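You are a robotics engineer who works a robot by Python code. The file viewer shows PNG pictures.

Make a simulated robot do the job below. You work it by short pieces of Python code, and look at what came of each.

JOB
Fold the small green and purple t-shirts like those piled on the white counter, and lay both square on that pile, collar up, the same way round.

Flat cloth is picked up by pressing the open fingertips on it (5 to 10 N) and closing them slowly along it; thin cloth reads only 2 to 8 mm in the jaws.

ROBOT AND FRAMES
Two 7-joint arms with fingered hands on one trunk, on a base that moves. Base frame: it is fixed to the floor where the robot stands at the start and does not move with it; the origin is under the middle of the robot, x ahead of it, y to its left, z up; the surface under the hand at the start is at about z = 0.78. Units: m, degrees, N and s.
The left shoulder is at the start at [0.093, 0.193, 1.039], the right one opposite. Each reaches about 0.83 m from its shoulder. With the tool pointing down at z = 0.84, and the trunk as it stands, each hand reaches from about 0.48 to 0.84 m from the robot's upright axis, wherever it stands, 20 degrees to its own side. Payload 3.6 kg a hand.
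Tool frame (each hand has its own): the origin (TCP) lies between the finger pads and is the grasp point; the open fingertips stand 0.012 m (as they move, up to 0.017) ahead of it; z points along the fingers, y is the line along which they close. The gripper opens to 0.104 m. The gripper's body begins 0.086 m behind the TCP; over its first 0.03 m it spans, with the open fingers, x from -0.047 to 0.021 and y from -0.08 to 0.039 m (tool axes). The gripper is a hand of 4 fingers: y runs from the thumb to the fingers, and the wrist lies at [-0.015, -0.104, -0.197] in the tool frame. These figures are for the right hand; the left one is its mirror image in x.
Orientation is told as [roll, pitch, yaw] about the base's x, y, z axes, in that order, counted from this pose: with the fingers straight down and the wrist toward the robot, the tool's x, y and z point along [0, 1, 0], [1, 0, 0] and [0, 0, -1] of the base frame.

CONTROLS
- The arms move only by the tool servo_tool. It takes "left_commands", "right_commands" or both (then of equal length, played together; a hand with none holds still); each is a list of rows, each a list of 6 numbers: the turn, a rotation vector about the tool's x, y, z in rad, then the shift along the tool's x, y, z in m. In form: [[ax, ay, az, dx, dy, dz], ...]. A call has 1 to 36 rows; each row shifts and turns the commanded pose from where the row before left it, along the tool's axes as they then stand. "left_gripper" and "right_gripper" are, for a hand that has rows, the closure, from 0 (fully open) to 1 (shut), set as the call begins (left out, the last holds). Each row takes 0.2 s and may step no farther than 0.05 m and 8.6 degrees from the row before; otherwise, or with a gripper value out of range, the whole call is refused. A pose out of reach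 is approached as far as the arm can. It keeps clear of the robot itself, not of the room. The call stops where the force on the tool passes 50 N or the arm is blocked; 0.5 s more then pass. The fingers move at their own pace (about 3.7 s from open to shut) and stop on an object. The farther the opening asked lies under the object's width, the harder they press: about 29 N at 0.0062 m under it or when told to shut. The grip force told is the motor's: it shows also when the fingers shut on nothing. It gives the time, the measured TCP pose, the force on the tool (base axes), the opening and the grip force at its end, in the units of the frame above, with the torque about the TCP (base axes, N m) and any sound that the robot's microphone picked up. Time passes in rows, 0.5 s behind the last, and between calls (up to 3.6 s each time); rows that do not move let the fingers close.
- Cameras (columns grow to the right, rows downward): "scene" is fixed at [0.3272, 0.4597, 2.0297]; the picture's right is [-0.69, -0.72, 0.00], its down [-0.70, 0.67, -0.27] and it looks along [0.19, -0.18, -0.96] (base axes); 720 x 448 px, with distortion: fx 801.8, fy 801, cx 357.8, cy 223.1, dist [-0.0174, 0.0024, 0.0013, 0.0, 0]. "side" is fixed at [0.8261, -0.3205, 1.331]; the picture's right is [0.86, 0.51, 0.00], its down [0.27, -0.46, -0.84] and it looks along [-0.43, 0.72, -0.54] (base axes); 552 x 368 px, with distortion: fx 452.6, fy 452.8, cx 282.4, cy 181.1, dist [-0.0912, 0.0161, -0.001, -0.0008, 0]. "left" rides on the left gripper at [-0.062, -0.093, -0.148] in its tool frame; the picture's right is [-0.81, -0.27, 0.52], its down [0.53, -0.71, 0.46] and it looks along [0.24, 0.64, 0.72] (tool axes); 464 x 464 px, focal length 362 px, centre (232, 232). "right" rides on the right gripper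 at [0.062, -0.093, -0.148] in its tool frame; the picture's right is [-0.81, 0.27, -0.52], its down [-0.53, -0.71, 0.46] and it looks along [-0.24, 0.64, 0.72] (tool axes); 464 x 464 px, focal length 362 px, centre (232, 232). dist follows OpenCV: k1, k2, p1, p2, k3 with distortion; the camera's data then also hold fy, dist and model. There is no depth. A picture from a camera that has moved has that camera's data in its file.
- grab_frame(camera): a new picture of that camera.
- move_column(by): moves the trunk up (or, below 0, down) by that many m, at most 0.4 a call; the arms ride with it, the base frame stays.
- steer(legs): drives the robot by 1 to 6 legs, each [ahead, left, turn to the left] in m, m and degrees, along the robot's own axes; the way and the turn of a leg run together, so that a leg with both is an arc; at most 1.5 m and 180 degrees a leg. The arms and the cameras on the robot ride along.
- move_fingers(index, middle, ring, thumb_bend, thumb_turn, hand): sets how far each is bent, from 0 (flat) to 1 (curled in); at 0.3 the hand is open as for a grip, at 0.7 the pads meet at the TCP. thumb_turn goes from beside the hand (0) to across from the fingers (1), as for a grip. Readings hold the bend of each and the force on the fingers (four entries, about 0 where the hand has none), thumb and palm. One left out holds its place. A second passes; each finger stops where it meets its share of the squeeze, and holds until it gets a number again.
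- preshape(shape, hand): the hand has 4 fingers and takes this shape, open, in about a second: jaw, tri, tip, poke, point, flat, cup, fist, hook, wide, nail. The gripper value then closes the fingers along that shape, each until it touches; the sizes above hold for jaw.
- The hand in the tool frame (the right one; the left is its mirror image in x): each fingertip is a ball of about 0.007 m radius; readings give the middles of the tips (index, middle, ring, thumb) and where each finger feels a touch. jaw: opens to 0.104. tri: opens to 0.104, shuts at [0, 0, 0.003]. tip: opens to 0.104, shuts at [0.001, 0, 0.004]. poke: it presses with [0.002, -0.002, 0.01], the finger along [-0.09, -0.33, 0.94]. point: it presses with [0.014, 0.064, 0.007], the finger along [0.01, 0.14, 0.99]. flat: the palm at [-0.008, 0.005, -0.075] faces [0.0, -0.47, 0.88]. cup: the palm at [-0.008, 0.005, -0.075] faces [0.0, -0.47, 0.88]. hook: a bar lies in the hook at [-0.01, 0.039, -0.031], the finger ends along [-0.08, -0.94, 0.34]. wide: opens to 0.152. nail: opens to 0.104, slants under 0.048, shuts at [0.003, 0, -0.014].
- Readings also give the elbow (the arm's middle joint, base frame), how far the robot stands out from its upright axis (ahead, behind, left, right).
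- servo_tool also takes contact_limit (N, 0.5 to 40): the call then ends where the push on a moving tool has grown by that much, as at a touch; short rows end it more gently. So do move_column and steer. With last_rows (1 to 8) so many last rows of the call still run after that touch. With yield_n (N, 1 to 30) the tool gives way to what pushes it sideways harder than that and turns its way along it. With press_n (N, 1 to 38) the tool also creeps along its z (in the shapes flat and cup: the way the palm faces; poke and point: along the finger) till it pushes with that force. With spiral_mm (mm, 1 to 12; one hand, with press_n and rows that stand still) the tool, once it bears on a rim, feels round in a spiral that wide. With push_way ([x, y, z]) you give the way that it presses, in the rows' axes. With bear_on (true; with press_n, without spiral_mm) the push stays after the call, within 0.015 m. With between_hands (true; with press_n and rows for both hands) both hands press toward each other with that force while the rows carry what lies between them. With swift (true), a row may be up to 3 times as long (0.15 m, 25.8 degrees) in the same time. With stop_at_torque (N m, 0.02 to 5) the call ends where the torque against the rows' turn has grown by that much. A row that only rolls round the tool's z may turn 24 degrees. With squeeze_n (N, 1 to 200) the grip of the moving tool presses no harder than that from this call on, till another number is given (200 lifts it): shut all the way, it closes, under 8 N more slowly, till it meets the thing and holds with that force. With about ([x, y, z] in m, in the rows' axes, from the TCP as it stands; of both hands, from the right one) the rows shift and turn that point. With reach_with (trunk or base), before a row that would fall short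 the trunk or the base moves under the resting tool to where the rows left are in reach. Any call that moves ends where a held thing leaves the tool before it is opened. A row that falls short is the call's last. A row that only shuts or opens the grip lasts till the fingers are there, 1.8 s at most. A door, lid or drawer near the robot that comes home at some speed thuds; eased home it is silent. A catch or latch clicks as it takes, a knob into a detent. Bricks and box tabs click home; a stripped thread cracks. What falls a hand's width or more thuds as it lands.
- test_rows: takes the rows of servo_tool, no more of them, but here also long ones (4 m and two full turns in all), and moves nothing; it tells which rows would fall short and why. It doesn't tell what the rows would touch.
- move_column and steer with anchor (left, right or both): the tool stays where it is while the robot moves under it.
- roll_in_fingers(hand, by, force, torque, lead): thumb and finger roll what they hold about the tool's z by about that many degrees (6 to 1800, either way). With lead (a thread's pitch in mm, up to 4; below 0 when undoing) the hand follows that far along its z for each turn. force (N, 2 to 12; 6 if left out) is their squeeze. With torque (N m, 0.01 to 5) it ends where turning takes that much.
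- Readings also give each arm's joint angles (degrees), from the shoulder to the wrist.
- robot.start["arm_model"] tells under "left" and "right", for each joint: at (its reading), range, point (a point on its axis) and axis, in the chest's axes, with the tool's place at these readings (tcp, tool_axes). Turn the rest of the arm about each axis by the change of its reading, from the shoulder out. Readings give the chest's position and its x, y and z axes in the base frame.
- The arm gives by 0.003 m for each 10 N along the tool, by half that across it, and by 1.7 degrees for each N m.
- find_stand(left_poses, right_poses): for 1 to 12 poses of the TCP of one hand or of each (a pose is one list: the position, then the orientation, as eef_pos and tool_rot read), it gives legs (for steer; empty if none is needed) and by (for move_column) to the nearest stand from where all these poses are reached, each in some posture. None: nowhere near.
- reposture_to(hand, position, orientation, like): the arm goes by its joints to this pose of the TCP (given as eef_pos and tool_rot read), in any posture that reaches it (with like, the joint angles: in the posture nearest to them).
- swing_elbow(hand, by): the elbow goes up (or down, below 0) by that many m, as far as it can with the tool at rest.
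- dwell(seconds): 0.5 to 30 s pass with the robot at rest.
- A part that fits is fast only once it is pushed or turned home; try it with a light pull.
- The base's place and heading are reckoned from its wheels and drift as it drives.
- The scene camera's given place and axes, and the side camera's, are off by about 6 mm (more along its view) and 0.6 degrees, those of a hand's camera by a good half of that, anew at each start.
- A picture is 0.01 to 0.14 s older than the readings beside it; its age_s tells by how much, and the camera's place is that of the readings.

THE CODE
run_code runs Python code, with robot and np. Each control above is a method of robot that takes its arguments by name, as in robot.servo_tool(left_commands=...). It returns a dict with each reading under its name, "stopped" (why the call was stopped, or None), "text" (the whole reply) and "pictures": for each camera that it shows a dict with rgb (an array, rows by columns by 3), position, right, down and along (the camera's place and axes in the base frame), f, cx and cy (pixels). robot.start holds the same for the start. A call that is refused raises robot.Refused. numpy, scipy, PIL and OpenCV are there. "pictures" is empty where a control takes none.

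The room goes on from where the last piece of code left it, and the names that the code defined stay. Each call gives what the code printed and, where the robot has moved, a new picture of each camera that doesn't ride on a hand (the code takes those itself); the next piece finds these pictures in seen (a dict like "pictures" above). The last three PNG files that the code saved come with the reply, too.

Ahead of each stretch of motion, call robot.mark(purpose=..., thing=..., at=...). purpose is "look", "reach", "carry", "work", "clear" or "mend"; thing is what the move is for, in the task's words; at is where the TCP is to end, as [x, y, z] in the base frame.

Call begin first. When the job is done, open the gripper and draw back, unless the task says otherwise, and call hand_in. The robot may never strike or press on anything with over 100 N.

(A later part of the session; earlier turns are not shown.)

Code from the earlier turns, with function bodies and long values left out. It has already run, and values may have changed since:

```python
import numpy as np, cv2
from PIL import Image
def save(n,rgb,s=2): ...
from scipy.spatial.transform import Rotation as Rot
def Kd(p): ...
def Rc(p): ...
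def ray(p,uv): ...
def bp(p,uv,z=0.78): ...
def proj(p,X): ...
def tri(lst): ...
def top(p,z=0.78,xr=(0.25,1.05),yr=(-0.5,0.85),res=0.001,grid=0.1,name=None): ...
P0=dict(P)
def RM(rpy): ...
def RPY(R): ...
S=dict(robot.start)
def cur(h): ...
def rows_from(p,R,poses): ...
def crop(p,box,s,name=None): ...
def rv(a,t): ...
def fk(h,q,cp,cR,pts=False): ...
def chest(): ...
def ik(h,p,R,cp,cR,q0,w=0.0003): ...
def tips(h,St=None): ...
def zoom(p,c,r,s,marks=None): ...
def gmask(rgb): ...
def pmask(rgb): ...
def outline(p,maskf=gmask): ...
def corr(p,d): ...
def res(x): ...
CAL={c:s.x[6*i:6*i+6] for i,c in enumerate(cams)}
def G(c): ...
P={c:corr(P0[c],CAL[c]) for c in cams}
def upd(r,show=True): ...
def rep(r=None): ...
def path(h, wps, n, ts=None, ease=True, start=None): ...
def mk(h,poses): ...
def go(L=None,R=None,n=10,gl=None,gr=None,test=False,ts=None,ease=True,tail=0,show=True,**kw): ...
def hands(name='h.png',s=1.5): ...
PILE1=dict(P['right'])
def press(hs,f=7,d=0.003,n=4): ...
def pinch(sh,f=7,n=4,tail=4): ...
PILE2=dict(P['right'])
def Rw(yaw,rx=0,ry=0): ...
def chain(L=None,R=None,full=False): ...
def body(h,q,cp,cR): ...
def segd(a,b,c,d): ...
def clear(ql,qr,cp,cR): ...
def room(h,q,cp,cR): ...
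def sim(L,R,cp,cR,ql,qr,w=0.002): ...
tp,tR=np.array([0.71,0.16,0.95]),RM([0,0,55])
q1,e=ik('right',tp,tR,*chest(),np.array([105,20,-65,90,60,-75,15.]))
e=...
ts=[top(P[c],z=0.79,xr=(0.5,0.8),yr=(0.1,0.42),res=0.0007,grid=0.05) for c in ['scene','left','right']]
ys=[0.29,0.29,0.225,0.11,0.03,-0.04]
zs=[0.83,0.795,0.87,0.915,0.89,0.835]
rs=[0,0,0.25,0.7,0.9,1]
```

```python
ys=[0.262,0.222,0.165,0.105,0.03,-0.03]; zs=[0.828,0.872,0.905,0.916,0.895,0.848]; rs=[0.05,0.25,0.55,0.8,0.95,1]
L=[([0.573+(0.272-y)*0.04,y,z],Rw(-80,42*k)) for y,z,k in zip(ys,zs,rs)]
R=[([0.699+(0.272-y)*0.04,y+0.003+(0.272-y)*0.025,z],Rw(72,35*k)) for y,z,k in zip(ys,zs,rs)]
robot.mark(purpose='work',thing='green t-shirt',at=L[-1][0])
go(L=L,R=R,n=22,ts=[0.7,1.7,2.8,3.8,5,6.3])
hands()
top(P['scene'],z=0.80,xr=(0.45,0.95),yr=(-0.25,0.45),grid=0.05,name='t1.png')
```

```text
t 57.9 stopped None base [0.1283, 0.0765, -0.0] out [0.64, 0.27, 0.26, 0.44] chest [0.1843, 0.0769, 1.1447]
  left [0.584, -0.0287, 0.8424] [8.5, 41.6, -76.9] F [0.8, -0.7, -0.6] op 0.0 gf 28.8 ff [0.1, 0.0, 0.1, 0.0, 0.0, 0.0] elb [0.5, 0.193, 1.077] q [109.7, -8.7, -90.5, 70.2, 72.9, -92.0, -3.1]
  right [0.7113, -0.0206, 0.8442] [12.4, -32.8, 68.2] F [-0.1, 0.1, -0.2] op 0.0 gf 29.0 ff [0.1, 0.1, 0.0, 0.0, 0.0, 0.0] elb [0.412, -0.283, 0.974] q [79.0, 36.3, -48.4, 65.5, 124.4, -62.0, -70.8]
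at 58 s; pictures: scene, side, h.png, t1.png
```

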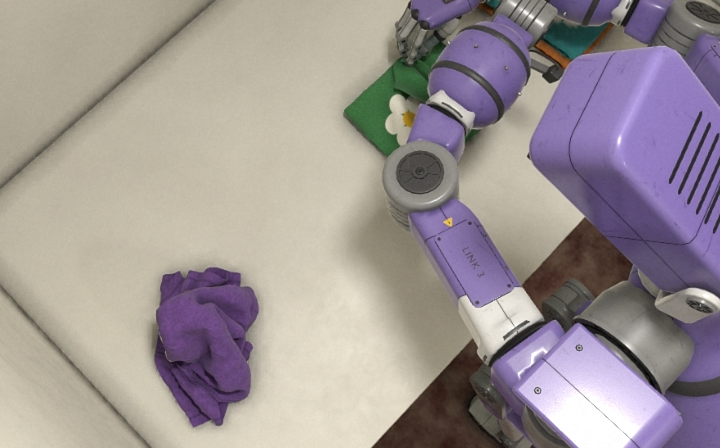

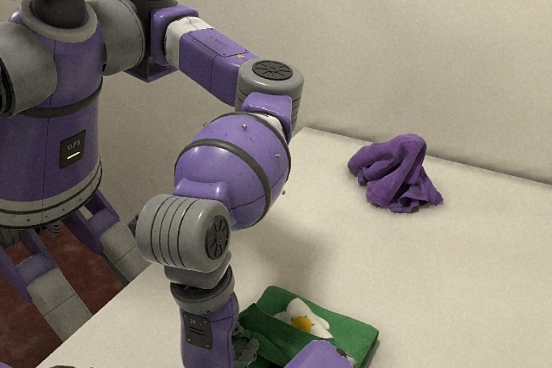

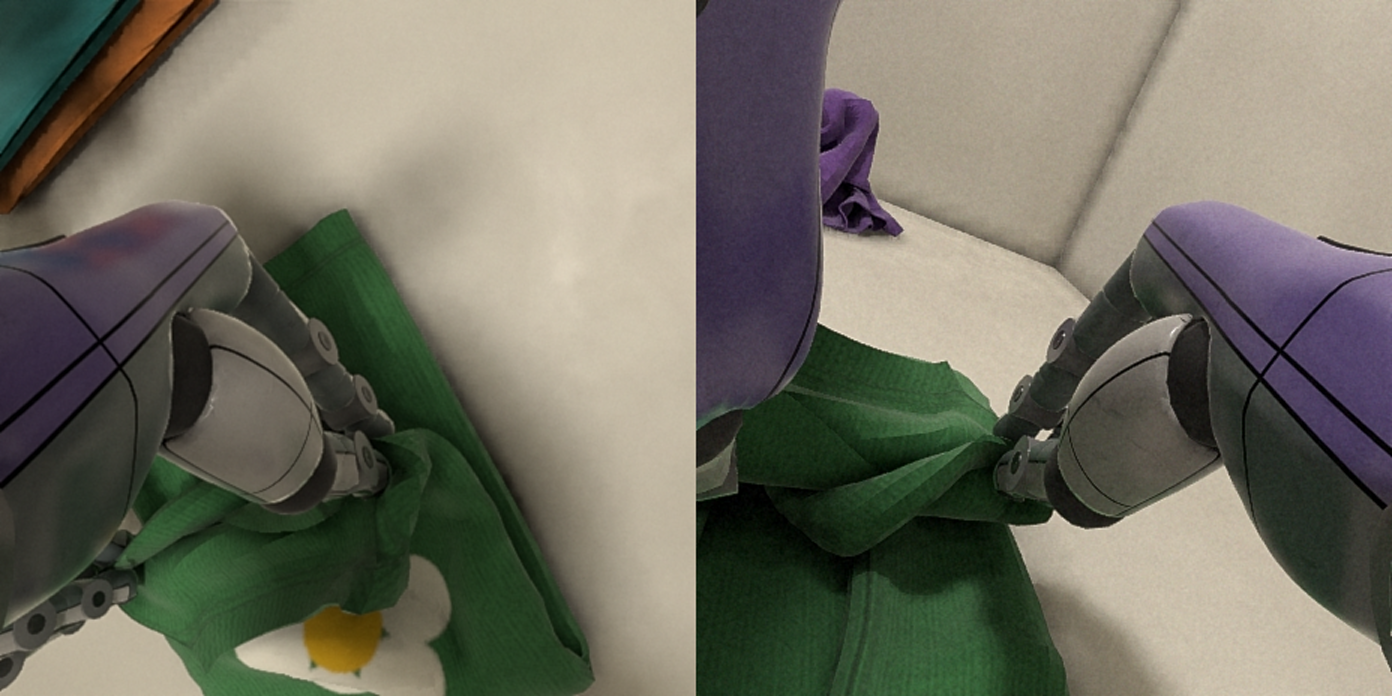

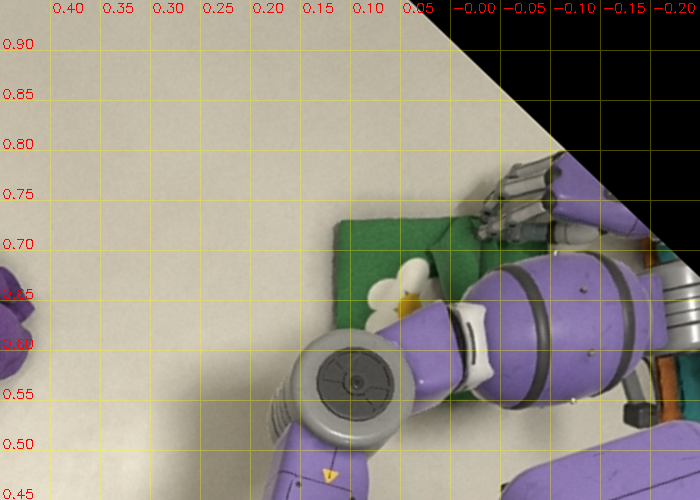

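```python
robot.mark(purpose='work',thing='green t-shirt',at=[0.584,-0.042,0.826])
go(L=[([0.584,-0.042,0.826],Rw(-80,42))],R=[([0.713,-0.035,0.826],Rw(72,35))],n=3,show=False)
robot.mark(purpose='clear',thing='green t-shirt',at=[0.60,-0.03,0.92])
go(L=[([0.584,-0.045,0.83],Rw(-80,41)),([0.584,-0.062,0.85],Rw(-80,35)),([0.59,-0.01,0.92],Rw(-75,5))],R=[([0.713,-0.038,0.83],Rw(72,34)),([0.714,-0.055,0.85],Rw(72,28)),([0.73,-0.10,0.93],Rw(55,0))],ts=[5,7.5,14],n=14,ease=False,gl=0.62,gr=0.62)
hands()
top(P['scene'],z=0.80,xr=(0.45,0.95),yr=(-0.25,0.45),grid=0.05,name='t1.png')
```

```text
t 62.2 stopped None base [0.1283, 0.0765, -0.0] out [0.67, 0.27, 0.33, 0.48] chest [0.1841, 0.0767, 1.1455]
  left [0.59, -0.0091, 0.9207] [1.6, 4.8, -75.3] F [0.0, -0.4, 0.3] op 0.0399 gf 0.1 ff [0.0, 0.0, 0.0, 0.1, 0.1, 0.0] elb [0.495, 0.347, 1.059] q [104.2, 19.5, -72.2, 102.4, 73.9, -72.7, 3.1]
  right [0.7298, -0.0999, 0.9305] [-0.2, 0.2, 54.8] F [-0.3, 0.0, 0.0] op 0.0403 gf 0.1 ff [0.0, 0.0, 0.0, 0.1, 0.0, 0.0] elb [0.428, -0.325, 1.08] q [103.9, 46.8, -65.4, 83.6, 90.9, -66.5, -23.2]
at 62 s; pictures: scene, side, h.png, t1.png
```

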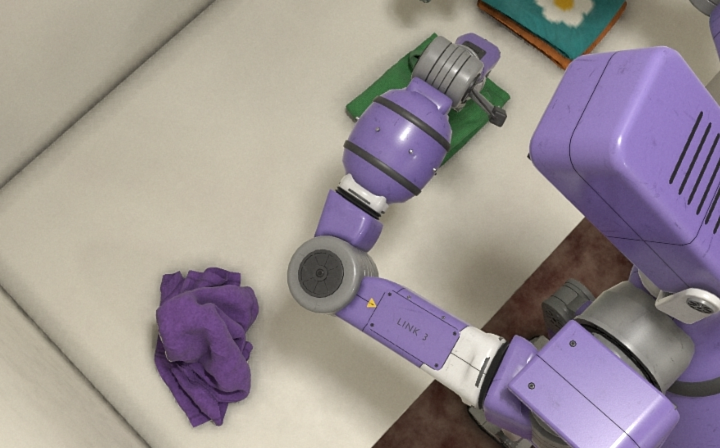

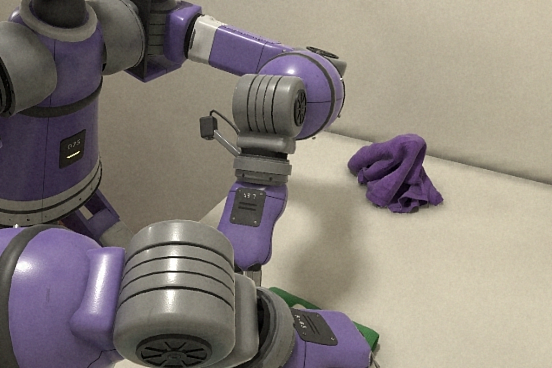

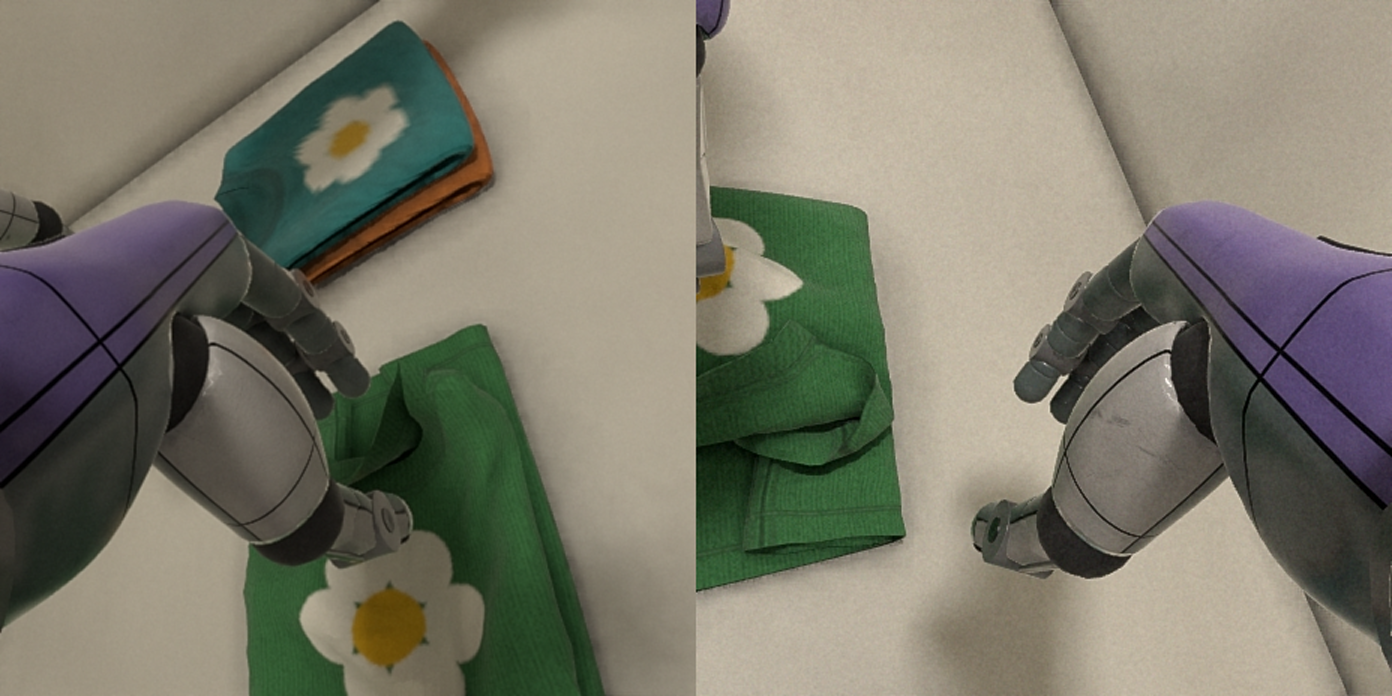

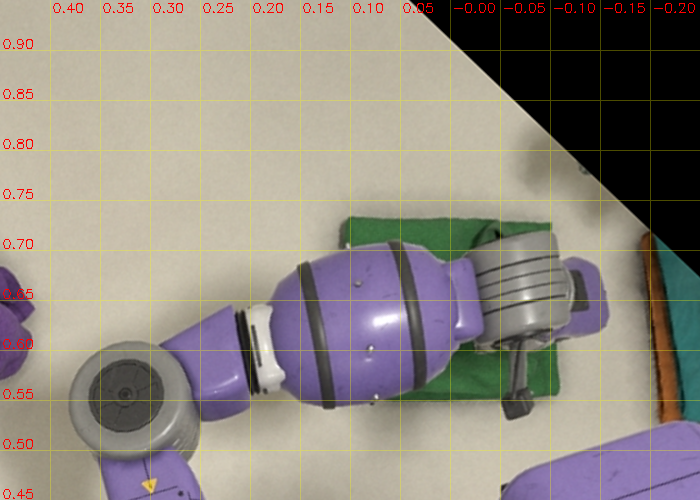

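```python
PILE3=dict(P['left'])
print(tri([(P['left'],(200.5,414.5)),(P['right'],(71,189))]))
for z in [0.81,0.825,0.84]: print(z,bp(P['right'],[(62,213),(118,246),(0,248),(28,293),(75,310)],z).round(3).tolist())
for z in [0.81,0.825,0.84]: print(z,bp(P['left'],[(267,243),(280,290),(290,248)],z).round(3).tolist())
a=crop(P['right'],(0,110,160,410),3);b=crop(P['left'],(160,164,420,464),3)
Image.fromarray(np.hstack([a,b])).save('a.png')
ts=[top(p,z=0.825,xr=(0.48,0.8),yr=(-0.45,-0.15),res=0.0007,grid=0.05) for p in [PILE1,PILE2,PILE3]]
Image.fromarray(np.hstack(ts)).save('b.png')
```

```text
(array([0.68662471, 0.03119137, 0.81851677]), [array([-2.7,  2.1]), array([-2.6,  1.8])])
0.81 [[0.682, 0.015, 0.81], [0.724, -0.014, 0.81], [0.641, -0.016, 0.81], [0.657, -0.05, 0.81], [0.686, -0.065, 0.81]]
0.825 [[0.679, 0.007, 0.825], [0.718, -0.021, 0.825], [0.64, -0.022, 0.825], [0.655, -0.055, 0.825], [0.683, -0.069, 0.825]]
0.84 [[0.676, -0.002, 0.84], [0.713, -0.028, 0.84], [0.639, -0.029, 0.84], [0.654, -0.06, 0.84], [0.68, -0.073, 0.84]]
0.81 [[0.61, -0.095, 0.81], [0.606, -0.05, 0.81], [0.59, -0.083, 0.81]]
0.825 [[0.604, -0.087, 0.825], [0.6, -0.045, 0.825], [0.585, -0.075, 0.825]]
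0.84 [[0.598, -0.078, 0.84], [0.594, -0.039, 0.84], [0.58, -0.068, 0.84]]
at 62 s; pictures: a.png, b.png
```

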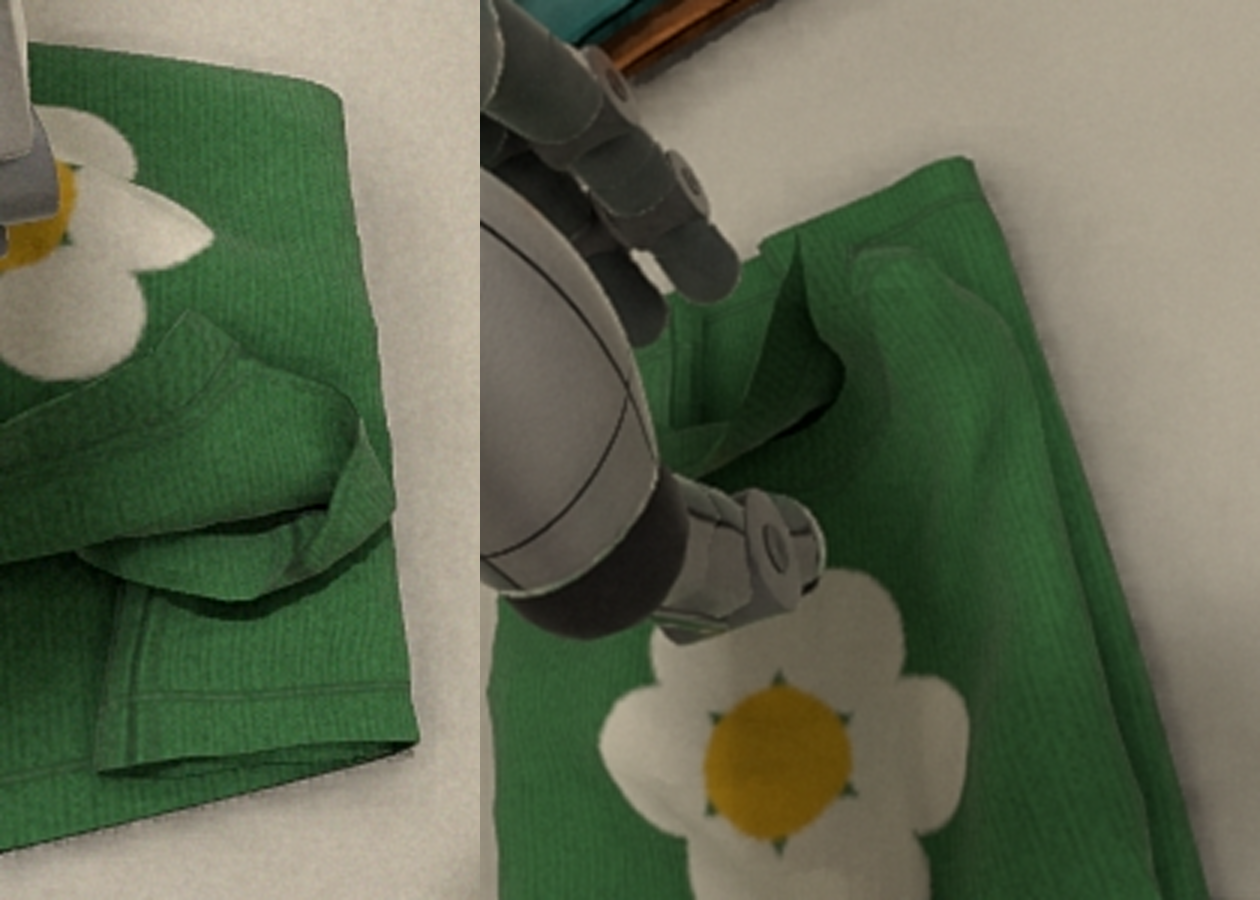

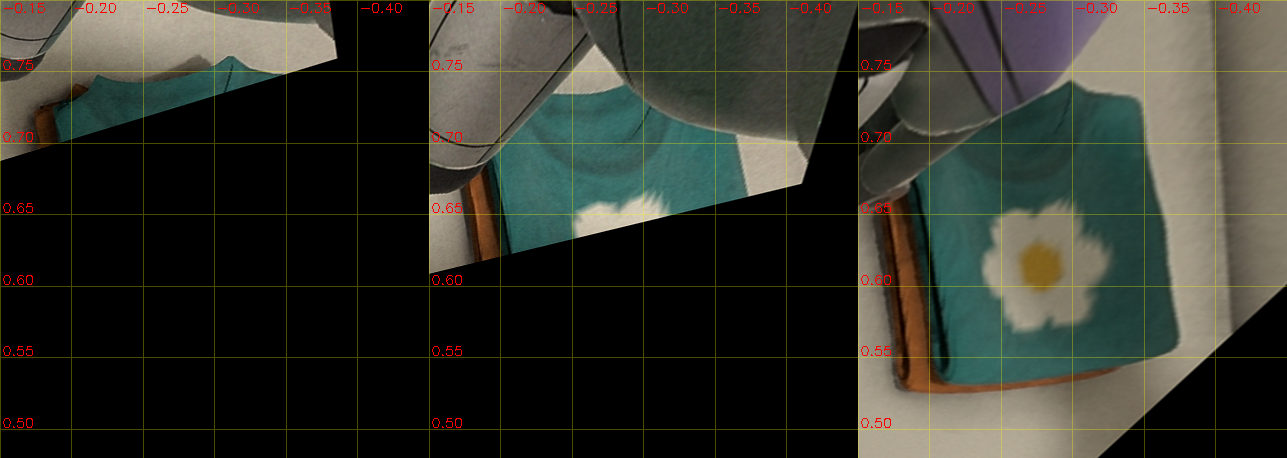

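```python
def at(pt,R,loc): return (np.array(pt)-R@np.array(loc),R)
Q=Rw(-70,-12); th=[0,-0.04,0.003]
L=[at([0.675,0.05,0.87],Q,th),at([0.683,0.042,0.815],Q,th),at([0.686,-0.02,0.814],Q,th),at([0.69,-0.082,0.814],Q,th),at([0.69,-0.085,0.83],Q,th),([0.705,-0.085,0.88],Rw(-68,0))]
R=[([0.68,-0.17,0.93],[0,0,30]),([0.61,-0.19,0.92],[0,0,5]),([0.575,-0.19,0.91],[0,0,-12]),([0.565,-0.18,0.90],[0,0,-20]),([0.565,-0.17,0.895],[0,0,-22]),([0.57,-0.13,0.885],[0,0,-28])]
robot.mark(purpose='mend',thing='green t-shirt',at=list(L[3][0]))
go(L=L,R=R,n=22,ts=[5,9,13,17,18.5,22],ease=False,gl=0.37,gr=0.55)
hands()
```

```text
t 67.0 stopped None base [0.1283, 0.0765, -0.0] out [0.64, 0.27, 0.26, 0.51] chest [0.1841, 0.0767, 1.1451]
  left [0.7054, -0.0845, 0.8787] [-0.3, -0.3, -67.7] F [0.0, 0.2, 0.4] op 0.0647 gf 0.1 ff [0.0, 0.1, 0.0, 0.0, 0.0, 0.0] elb [0.503, 0.247, 1.054] q [104.0, 1.0, -73.0, 62.3, 75.0, -59.8, -11.7]
  right [0.5706, -0.1313, 0.8847] [0.0, 0.0, -27.7] F [-0.3, -0.3, 0.5] op 0.0462 gf 0.0 ff [0.1, 0.1, 0.1, 0.0, 0.0, 0.0] elb [0.373, -0.368, 1.061] q [94.8, 58.6, -73.7, 136.9, 39.9, -102.4, 97.5]
at 67 s; pictures: scene, side, h.png
```

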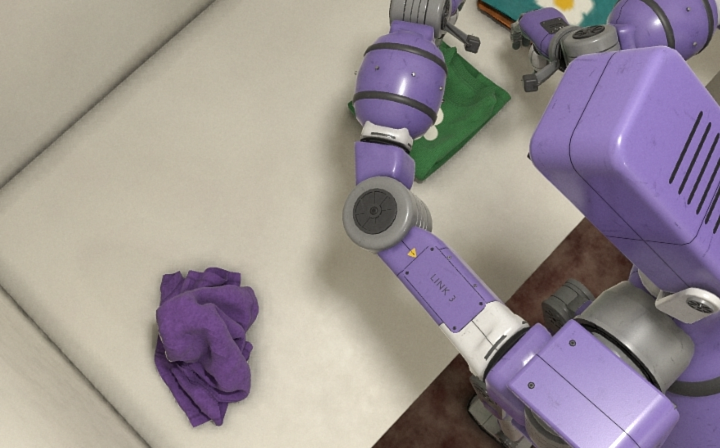

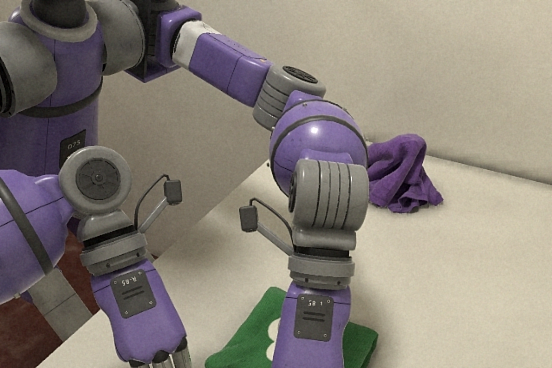

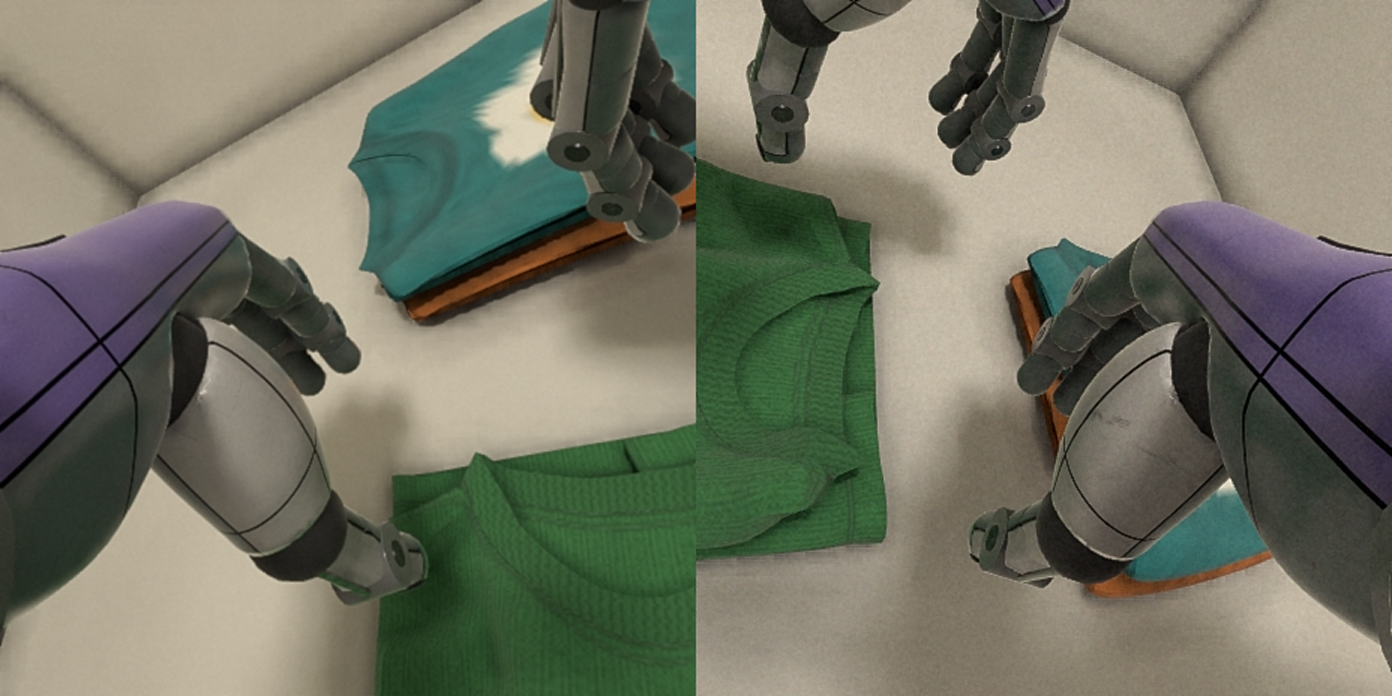

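```python
PILE4=dict(P['left']);PILE5=dict(P['right'])
ts=[top(P[c],z=0.80,xr=(0.5,0.8),yr=(-0.17,0.15),res=0.0007,grid=0.05) for c in ['scene','left','right']]
Image.fromarray(np.hstack(ts)).save('t1.png')
k=1/1.5
# collar tips of the teal shirt
print('right tip',tri([(PILE4,(349*k,165*k)),(PILE3,(217*k,196*k)),(PILE1,((1307-696)*k,649*k))]))
print('left tip',tri([(PILE4,(360*k,268*k)),(PILE1,((1175-696)*k,612*k)),(PILE5,((1066-696)*k,238*k))]))
print('daisy',tri([(corr(P0['scene'],CAL['scene']),(565,1.5)),(corr(P0['right'],CAL['right']),(359,375)),(PILE3,(350*k,137*k))]))
print('green far tip',tri([(P['left'],(479*k,453*k)),(P['right'],((879-696)*k,287*k))]))
print('green far hem',tri([(P['left'],(392*k,476*k)),(P['right'],((871-696)*k,224*k))]))
ts=[top(p,z=0.818,xr=(0.48,0.8),yr=(-0.45,-0.15),res=0.0007,grid=0.05) for p in [corr(P0['scene'],CAL['scene']),PILE4,PILE3]]
Image.fromarray(np.hstack(ts)).save('b.png')
```

```text
right tip (array([ 0.76633369, -0.33831425,  0.79940379]), [array([ 0.9, -0.7]), array([-1.1, -1.5]), array([-2.9, -2.1])])
left tip (array([ 0.74908838, -0.23086826,  0.80879164]), [array([-1.6, -1.4]), array([-0.1,  0.5]), array([-1.4,  1.1])])
daisy (array([ 0.6143687 , -0.29620124,  0.81511492]), [array([-2.4, -1.2]), array([-2.1,  1.3]), array([ 0.6, -3.7])])
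green far tip (array([ 0.68485687, -0.10707426,  0.80193578]), [array([0.5, 1.2]), array([ 1.1, -0.2])])
green far hem (array([ 0.72946957, -0.10337764,  0.7977101 ]), [array([0.3, 0.7]), array([ 0.6, -0.1])])
at 67 s; pictures: t1.png, b.png
```

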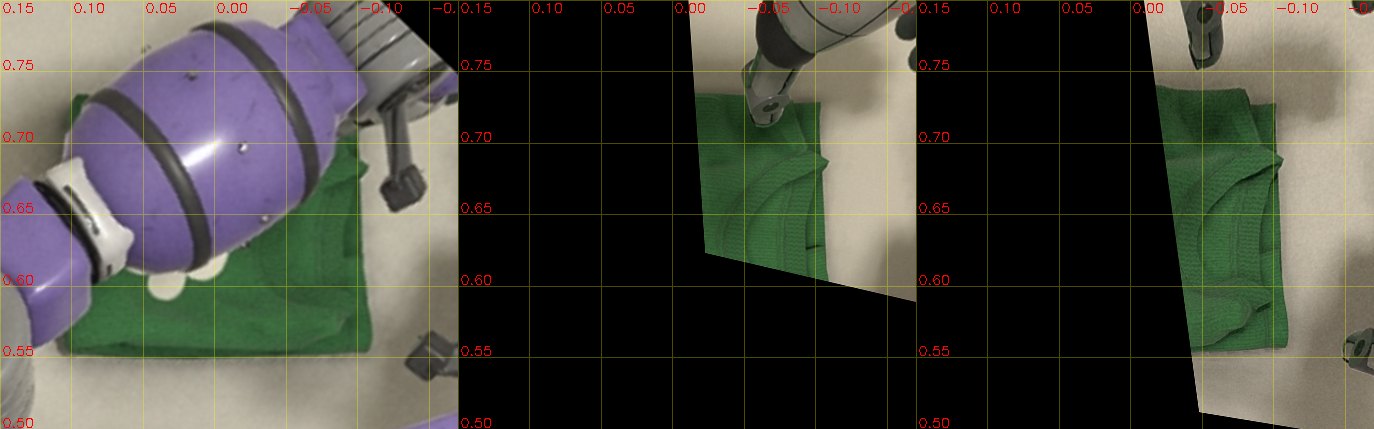

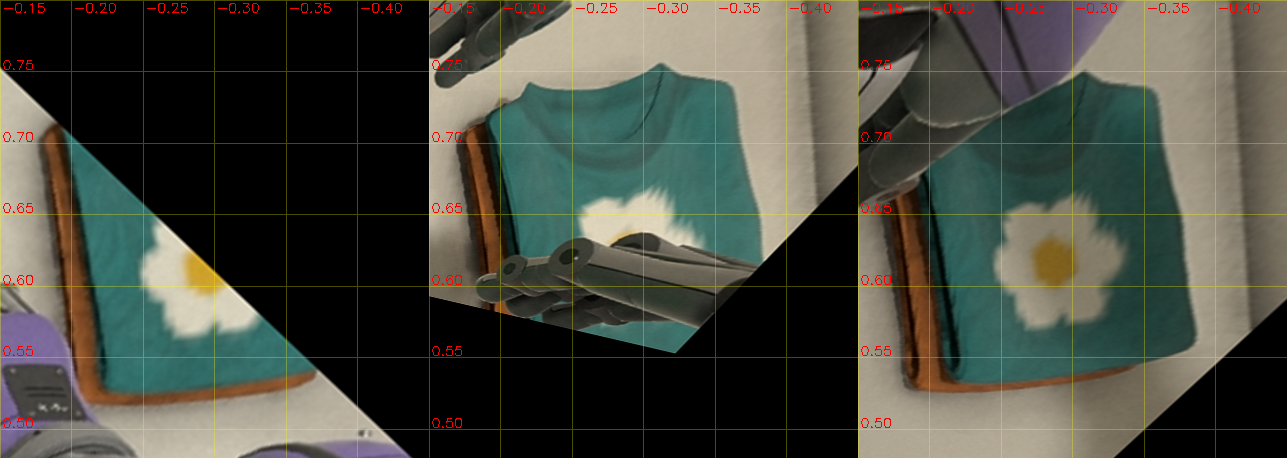

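```python
def Rz(a): return Rot.from_euler('z',a,degrees=True).as_matrix()
def chest_at(bx,by,hd,dz=0):
    cp,cR=chest(); b=np.array(S['robot x, y, heading']); r=Rz(hd-b[2]); return np.array([bx,by,dz])+r@(cp-np.array([b[0],b[1],0])),r@cR
def two(c,az,z,half,yl,yr,tilt=0):
    u=np.array([np.cos(np.radians(az)),np.sin(np.radians(az)),0]); v=np.array([-u[1],u[0],0]); c=np.array([c[0],c[1],z])
    T=Rot.from_rotvec(v*np.radians(tilt)).as_matrix()
    return (c+half*v,T@RM([0,0,yl])),(c-half*v,T@RM([0,0,yr]))
W=[two((0.644,-0.066),-88,0.86,0.063,-88,-48),two((0.644,-0.066),-88,0.797,0.063,-88,-48),two((0.642,-0.02),-88,0.90,0.063,-88,-48),two((0.63,-0.02),-80,1.0,0.063,-82,-42),
   two((0.59,-0.15),-40,1.05,0.063,-52,-12),two((0.53,-0.305),7,1.04,0.063,-17,20),two((0.56,-0.301),7,0.98,0.063,-17,20),two((0.64,-0.292),7,0.91,0.063,-17,20),two((0.705,-0.284),7,0.83,0.063,-17,20)]
for b in [(0.128,0.076,-12),(0.128,0.076,-20),(0.128,0.04,-10)]:
    print(b); sim([w[0] for w in W],[w[1] for w in W],*chest_at(*b),S['left_joint angles'],S['right_joint angles'])
```

```text
(0.128, 0.076, -12)
0 0 [ 99  19 -67  69  86 -65 -35] [ 105   23  -89  115   44 -113  121] [0.034 6.    6.   ] (np.float64(0.13), np.float64(0.373)) (np.float64(0.13), np.float64(0.173))
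0 0 [ 94  17 -68  64  85 -60 -41] [ 100   22  -95  111   37 -107  123] [0.034 6.    6.   ] (np.float64(0.067), np.float64(0.377)) (np.float64(0.067), np.float64(0.177))
0 0 [101  27 -65  77  89 -70 -33] [ 116   14  -93  113   57 -113  129] [0.034 6.    6.   ] (np.float64(0.17), np.float64(0.33)) (np.float64(0.17), np.float64(0.211))
0 0 [110  30 -62  85  90 -76 -19] [ 130   18  -88  117   71 -113  123] [0.033 6.    6.   ] (np.float64(0.268), np.float64(0.316)) (np.float64(0.27), np.float64(0.193))
0 0 [117  17 -65  97  67 -84  35] [132  61 -79 129  73 -89  67] [0.03 6.   6.  ] (np.float64(0.299), np.float64(0.377)) (np.float64(0.305), np.float64(0.043))
0 0 [ 124  -17  -74   81   52 -105   83] [125  81 -76 103 101 -71  -9] [0.024 6.    6.   ] (np.float64(0.305), np.float64(0.377)) (np.float64(0.305), np.float64(0.012))
0 0 [118 -14 -79  81  48 -98  83] [119  78 -80 101  97 -61 -10] [0.024 6.    6.   ] (np.float64(0.25), np.float64(0.377)) (np.float64(0.25), np.float64(0.013))
0 0 [112 -11 -84  69  44 -84  75] [112  63 -83  85  95 -53 -14] [0.024 6.    6.   ] (np.float64(0.18), np.float64(0.377)) (np.float64(0.18), np.float64(0.024))
0 0 [106 -13 -88  49  42 -67  66] [105  48 -83  62  97 -46 -24] [0.024 6.    6.   ] (np.float64(0.1), np.float64(0.377)) (np.float64(0.1), np.float64(0.041))
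(0.128, 0.076, -20)
0 0 [ 97  32 -66  79  86 -64 -30] [ 102   13  -86  108   39 -113  114] [0.034 6.    6.   ] (np.float64(0.13), np.float64(0.36)) (np.float64(0.13), np.float64(0.184))
0 0 [ 92  31 -67  74  85 -58 -35] [  97   13  -92  104   33 -106  115] [0.034 6.    6.   ] (np.float64(0.067), np.float64(0.365)) (np.float64(0.067), np.float64(0.188))
0 0 [ 99  40 -63  86  90 -68 -29] [ 113    5  -90  106   52 -113  122] [0.034 6.    6.   ] (np.float64(0.17), np.float64(0.318)) (np.float64(0.17), np.float64(0.218))
0 0 [108  43 -61  93  91 -76 -15] [ 128    9  -85  111   66 -113  117] [0.033 6.    6.   ] (np.float64(0.267), np.float64(0.307)) (np.float64(0.27), np.float64(0.199))
0 0 [116  29 -64 105  68 -86  39] [127  48 -75 123  71 -89  65] [0.03 6.   6.  ] (np.float64(0.297), np.float64(0.387)) (np.float64(0.305), np.float64(0.05))
0 0 [ 123   -8  -73   88   53 -109   87] [116  67 -65  98  97 -74  -9] [0.024 6.    6.   ] (np.float64(0.305), np.float64(0.395)) (np.float64(0.305), np.float64(0.012))
0 0 [ 117   -4  -79   89   48 -102   87] [110  63 -68  95  92 -66 -10] [0.024 6.    6.   ] (np.float64(0.25), np.float64(0.395)) (np.float64(0.25), np.float64(0.015))
0 0 [111   1 -83  79  43 -88  79] [106  49 -71  77  88 -59 -16] [0.024 6.    6.   ] (np.float64(0.18), np.float64(0.395)) (np.float64(0.18), np.float64(0.029))
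0 0 [105   0 -87  63  40 -72  72] [102  32 -71  51  89 -53 -29] [0.024 6.    6.   ] (np.float64(0.1), np.float64(0.395)) (np.float64(0.1), np.float64(0.043))
(0.128, 0.04, -10)
0 0 [ 99  22 -66  71  88 -67 -37] [ 109   19  -93  113   49 -113  128] [0.033 2.    6.   ] (np.float64(0.13), np.float64(0.381)) (np.float64(0.13), np.float64(0.166))
0 0 [ 93  20 -68  66  86 -61 -43] [ 103   18  -99  109   42 -107  129] [0.034 2.    6.   ] (np.float64(0.067), np.float64(0.388)) (np.float64(0.067), np.float64(0.171))
0 0 [101  29 -64  79  91 -71 -36] [ 118   10  -95  110   60 -113  134] [0.029 2.    6.   ] (np.float64(0.17), np.float64(0.34)) (np.float64(0.17), np.float64(0.208))
0 0 [110  32 -61  86  92 -77 -22] [ 132   14  -89  115   73 -113  128] [0.033 6.    6.   ] (np.float64(0.266), np.float64(0.325)) (np.float64(0.27), np.float64(0.19))
0 0 [116  21 -64 101  69 -85  33] [134  57 -81 131  74 -91  75] [0.03 6.   6.  ] (np.float64(0.295), np.float64(0.389)) (np.float64(0.305), np.float64(0.019))
0 0 [ 122  -14  -73   89   53 -107   84] [129  83 -80 110  99 -70  -2] [0.024 6.    6.   ] (np.float64(0.305), np.float64(0.409)) (np.float64(0.305), np.float64(-0.013))
0 0 [ 117  -10  -79   89   48 -100   84] [123  80 -84 108  94 -60  -2] [0.024 6.    6.   ] (np.float64(0.25), np.float64(0.409)) (np.float64(0.25), np.float64(-0.013))
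0 0 [111  -6 -84  78  44 -85  76] [115  66 -88  92  91 -50  -5] [0.024 6.    6.   ] (np.float64(0.18), np.float64(0.409)) (np.float64(0.18), np.float64(0.001))
0 0 [105  -8 -88  59  41 -69  68] [107  51 -88  71  93 -43 -13] [0.024 6.    6.   ] (np.float64(0.1), np.float64(0.409)) (np.float64(0.1), np.float64(0.026))
at 67 s; pictures: none, as the robot has not moved
```

```python
robot.mark(purpose='reach',thing='green t-shirt',at=[0.705,-0.066,0.88])
upd(robot.steer(legs=[[-0.008,0,-17]],anchor='both'))
print(chain([w[0] for w in W],[w[1] for w in W]))
hands()
ts=[top(P[c],z=0.80,xr=(0.5,0.8),yr=(-0.17,0.15),res=0.0007,grid=0.05) for c in ['scene','left','right']]
Image.fromarray(np.hstack(ts)).save('t1.png')
```

```text
t 70.3 stopped None base [0.1174, 0.078, -17.6] out [0.68, 0.27, 0.38, 0.41] chest [0.1734, 0.06, 1.145]
  left [0.7038, -0.09, 0.8789] [-0.4, 0.0, -68.2] F [0.0, -0.1, 0.3] op 0.0647 gf 0.0 ff [0.0, 0.1, 0.0, 0.0, 0.0, 0.1] elb [0.546, 0.268, 1.045] q [100.4, 27.0, -69.2, 82.0, 71.2, -61.2, -0.5]
  right [0.5688, -0.1346, 0.8849] [-0.2, 0.2, -28.1] F [-0.1, -0.1, -0.2] op 0.0462 gf 0.1 ff [0.0, 0.1, 0.0, 0.0, 0.0, 0.0] elb [0.333, -0.35, 1.042] q [99.3, 34.0, -77.1, 121.7, 38.0, -100.9, 88.2]
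ok
at 70 s; pictures: scene, side, h.png, t1.png
```

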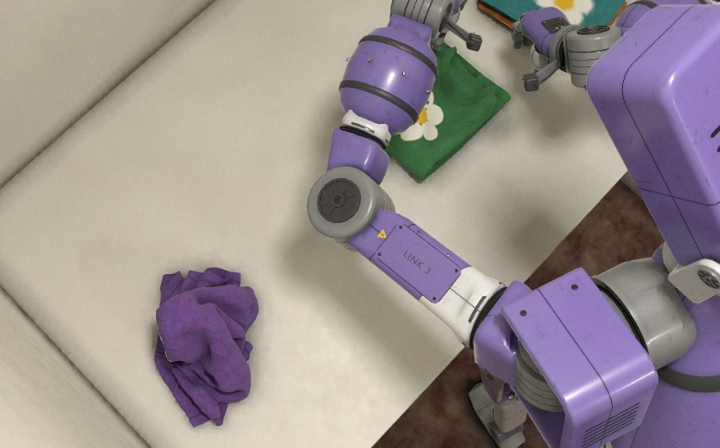

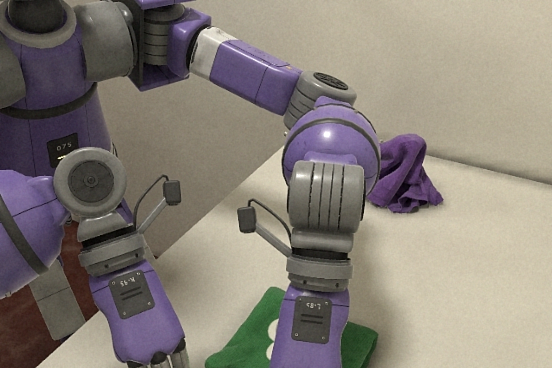

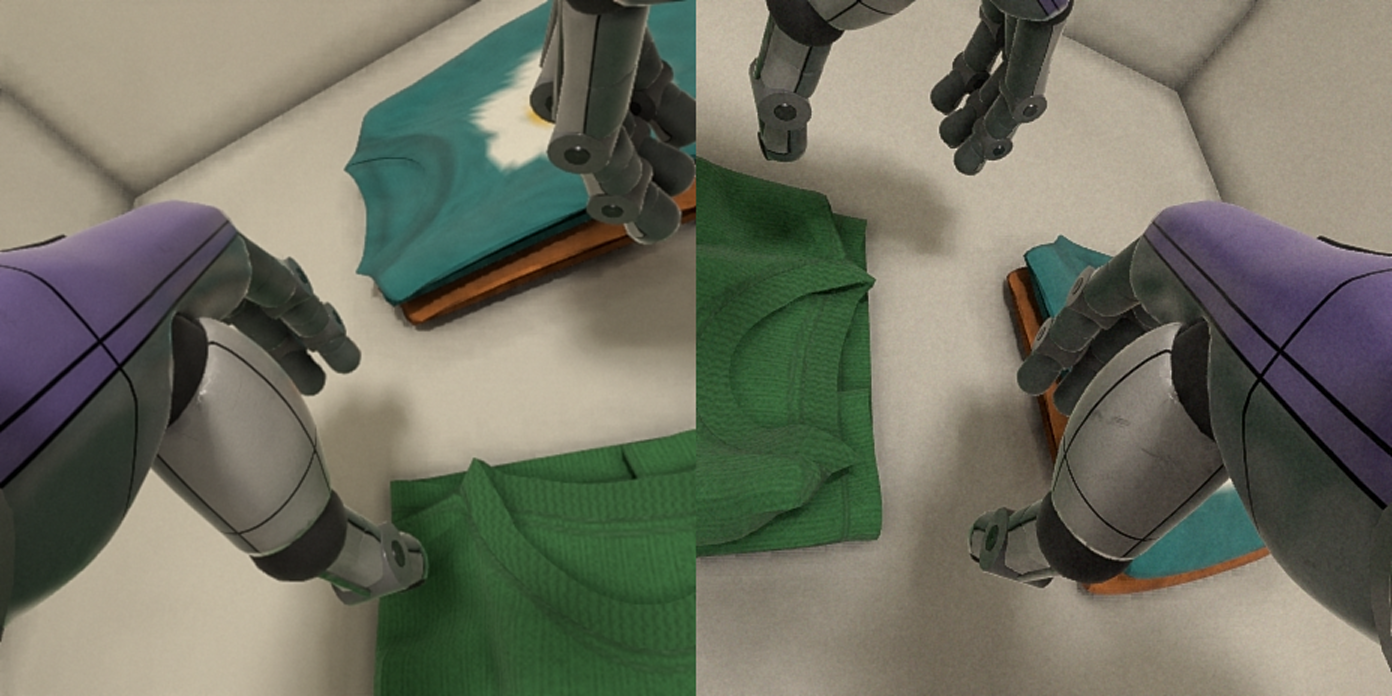

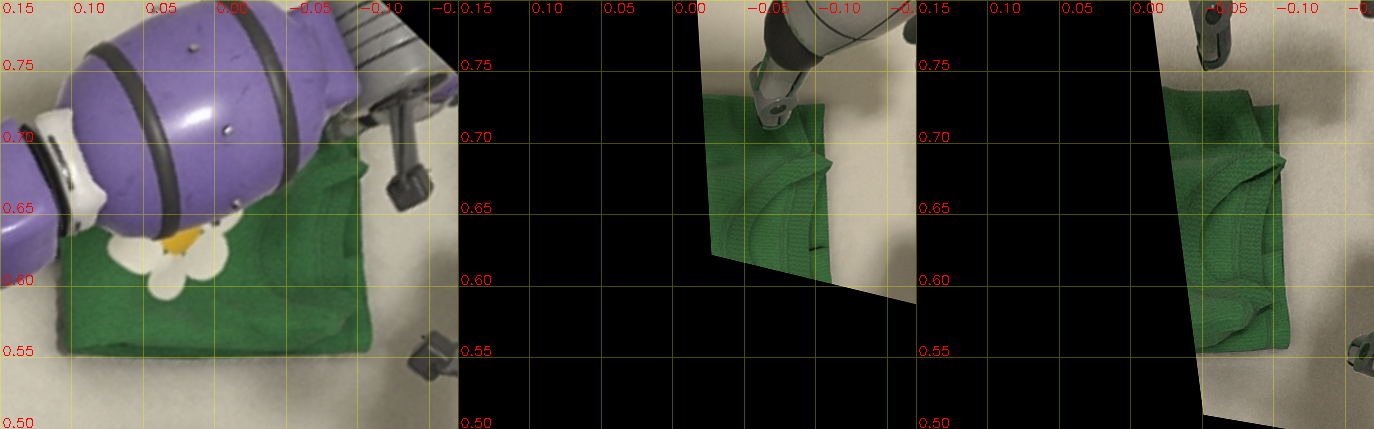

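```python
robot.mark(purpose='reach',thing='green t-shirt',at=[0.704,-0.066,0.80])
go(L=[([0.704,-0.068,0.845],[0,0,-86]),([0.704,-0.067,0.805],[0,0,-90])],R=[([0.583,-0.08,0.845],[0,0,-52]),([0.585,-0.073,0.805],[0,0,-55])],ts=[2,3.3],n=8,gl=0.6,gr=0.6,show=False)
press(['left','right'],d=0.004,f=8)
robot.mark(purpose='carry',thing='green t-shirt',at=[0.704,-0.066,0.797])
pinch({'left':0.0,'right':0.0},f=8,tail=5)
hands()
```

```text
t 73.9 stopped None base [0.1174, 0.078, -17.6] out [0.66, 0.27, 0.37, 0.29] chest [0.1725, 0.0603, 1.1455]
  left [0.7036, -0.0672, 0.7983] [0.2, 0.5, -89.9] F [0.6, 0.2, 7.8] op 0.0409 gf 0.1 ff [0.0, 0.0, 0.0, 0.1, 0.0, 0.0] elb [0.535, 0.258, 1.011] q [93.5, 24.5, -67.7, 67.4, 86.2, -60.1, -40.5]
  right [0.5848, -0.0726, 0.7974] [0.3, 0.3, -54.7] F [-0.8, 0.0, 6.0] op 0.0429 gf 0.1 ff [0.0, 0.0, 0.0, 0.0, 0.1, 0.0] elb [0.4, -0.26, 1.0411] q [103.5, 13.6, -97.2, 101.2, 41.9, -104.5, 125.4]
t 77.8 stopped None base [0.1174, 0.078, -17.6] out [0.65, 0.27, 0.37, 0.29] chest [0.1721, 0.0604, 1.1455]
  left [0.7029, -0.0671, 0.798] [0.1, 0.4, -89.9] F [-1.4, 0.4, 7.6] op 0.0 gf 29.4 ff [0.1, 0.1, 0.0, 0.0, 0.1, 0.0] elb [0.534, 0.259, 1.01] q [93.3, 24.5, -67.6, 67.4, 86.3, -60.1, -40.6]
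  right [0.5852, -0.072, 0.7972] [0.4, 0.1, -54.7] F [-0.7, 0.7, 8.6] op 0.0 gf 29.1 ff [0.0, 0.0, 0.0, 0.1, 0.0, 0.0] elb [0.401, -0.26, 1.041] q [103.4, 13.4, -97.2, 101.0, 41.6, -104.6, 125.4]
at 78 s; pictures: scene, side, h.png
```

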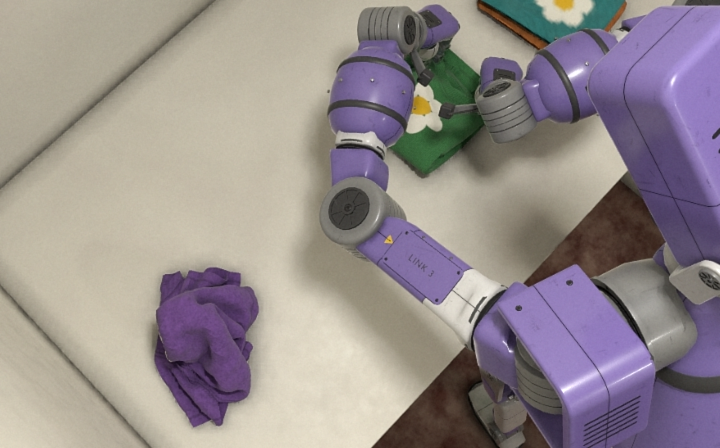

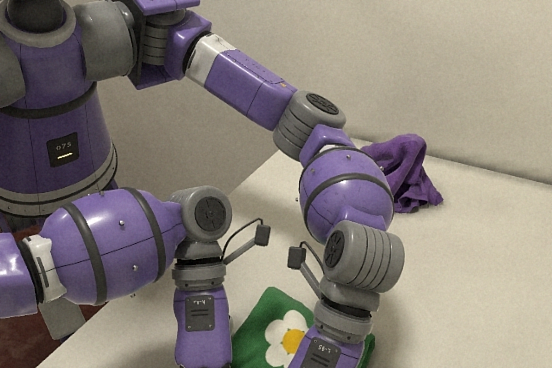

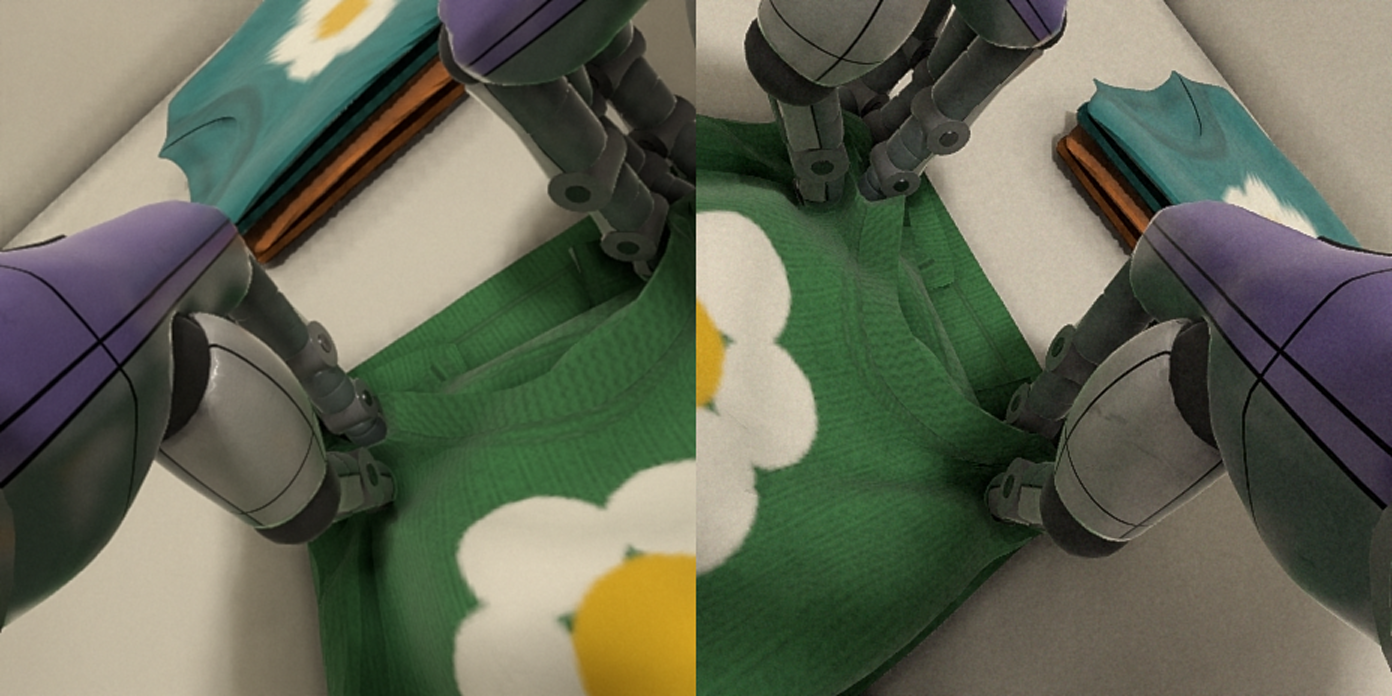

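```python
print(S['left_fingertips'],S['right_fingertips'],S['left_bend'],S['right_bend'])
robot.mark(purpose='carry',thing='green t-shirt',at=[0.703,-0.058,0.84])
go(L=[([0.703,-0.058,0.842],[0,0,-90])],R=[([0.585,-0.063,0.842],[0,0,-55])],n=5)
print(S['left_fingertips'],S['right_fingertips'])
hands()
```

```text
[[-0.0073, 0.0009, 0.004], [0.0127, -0.0002, 0.0049], [0.0288, 0.0002, 0.0], [-0.0006, -0.0152, 0.002]] [[0.0059, 0.0008, 0.0032], [-0.0122, 0.0002, 0.0045], [-0.0279, -0.0002, 0.0009], [-0.0001, -0.0172, 0.0027]] [0.7, 0.71, 0.72, 0.63, 1.0] [0.71, 0.72, 0.71, 0.62, 1.0]
t 79.4 stopped None base [0.1174, 0.078, -17.6] out [0.65, 0.27, 0.39, 0.28] chest [0.1734, 0.06, 1.1452]
  left [0.7042, -0.0573, 0.8375] [0.0, -0.3, -90.0] F [-0.9, 0.0, 0.1] op 0.0 gf 28.8 ff [0.0, 0.1, 0.0, 0.1, 0.0, 0.0] elb [0.539, 0.275, 1.025] q [95.9, 27.7, -66.0, 72.5, 87.5, -63.3, -37.7]
  right [0.5845, -0.0637, 0.8383] [-0.5, -0.3, -55.3] F [0.8, 0.1, -0.4] op 0.0 gf 28.9 ff [0.0, 0.0, 0.1, 0.1, 0.0, 0.0] elb [0.414, -0.253, 1.079] q [111.0, 11.5, -98.2, 103.0, 50.2, -106.9, 128.2]
[[-0.0073, 0.0009, 0.004], [0.0127, -0.0002, 0.0049], [0.0288, 0.0002, 0.0], [-0.0006, -0.0152, 0.002]] [[0.0059, 0.0008, 0.0032], [-0.0122, 0.0002, 0.0045], [-0.0279, -0.0002, 0.0009], [-0.0001, -0.0172, 0.0027]]
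at 80 s; pictures: scene, side, h.png
```

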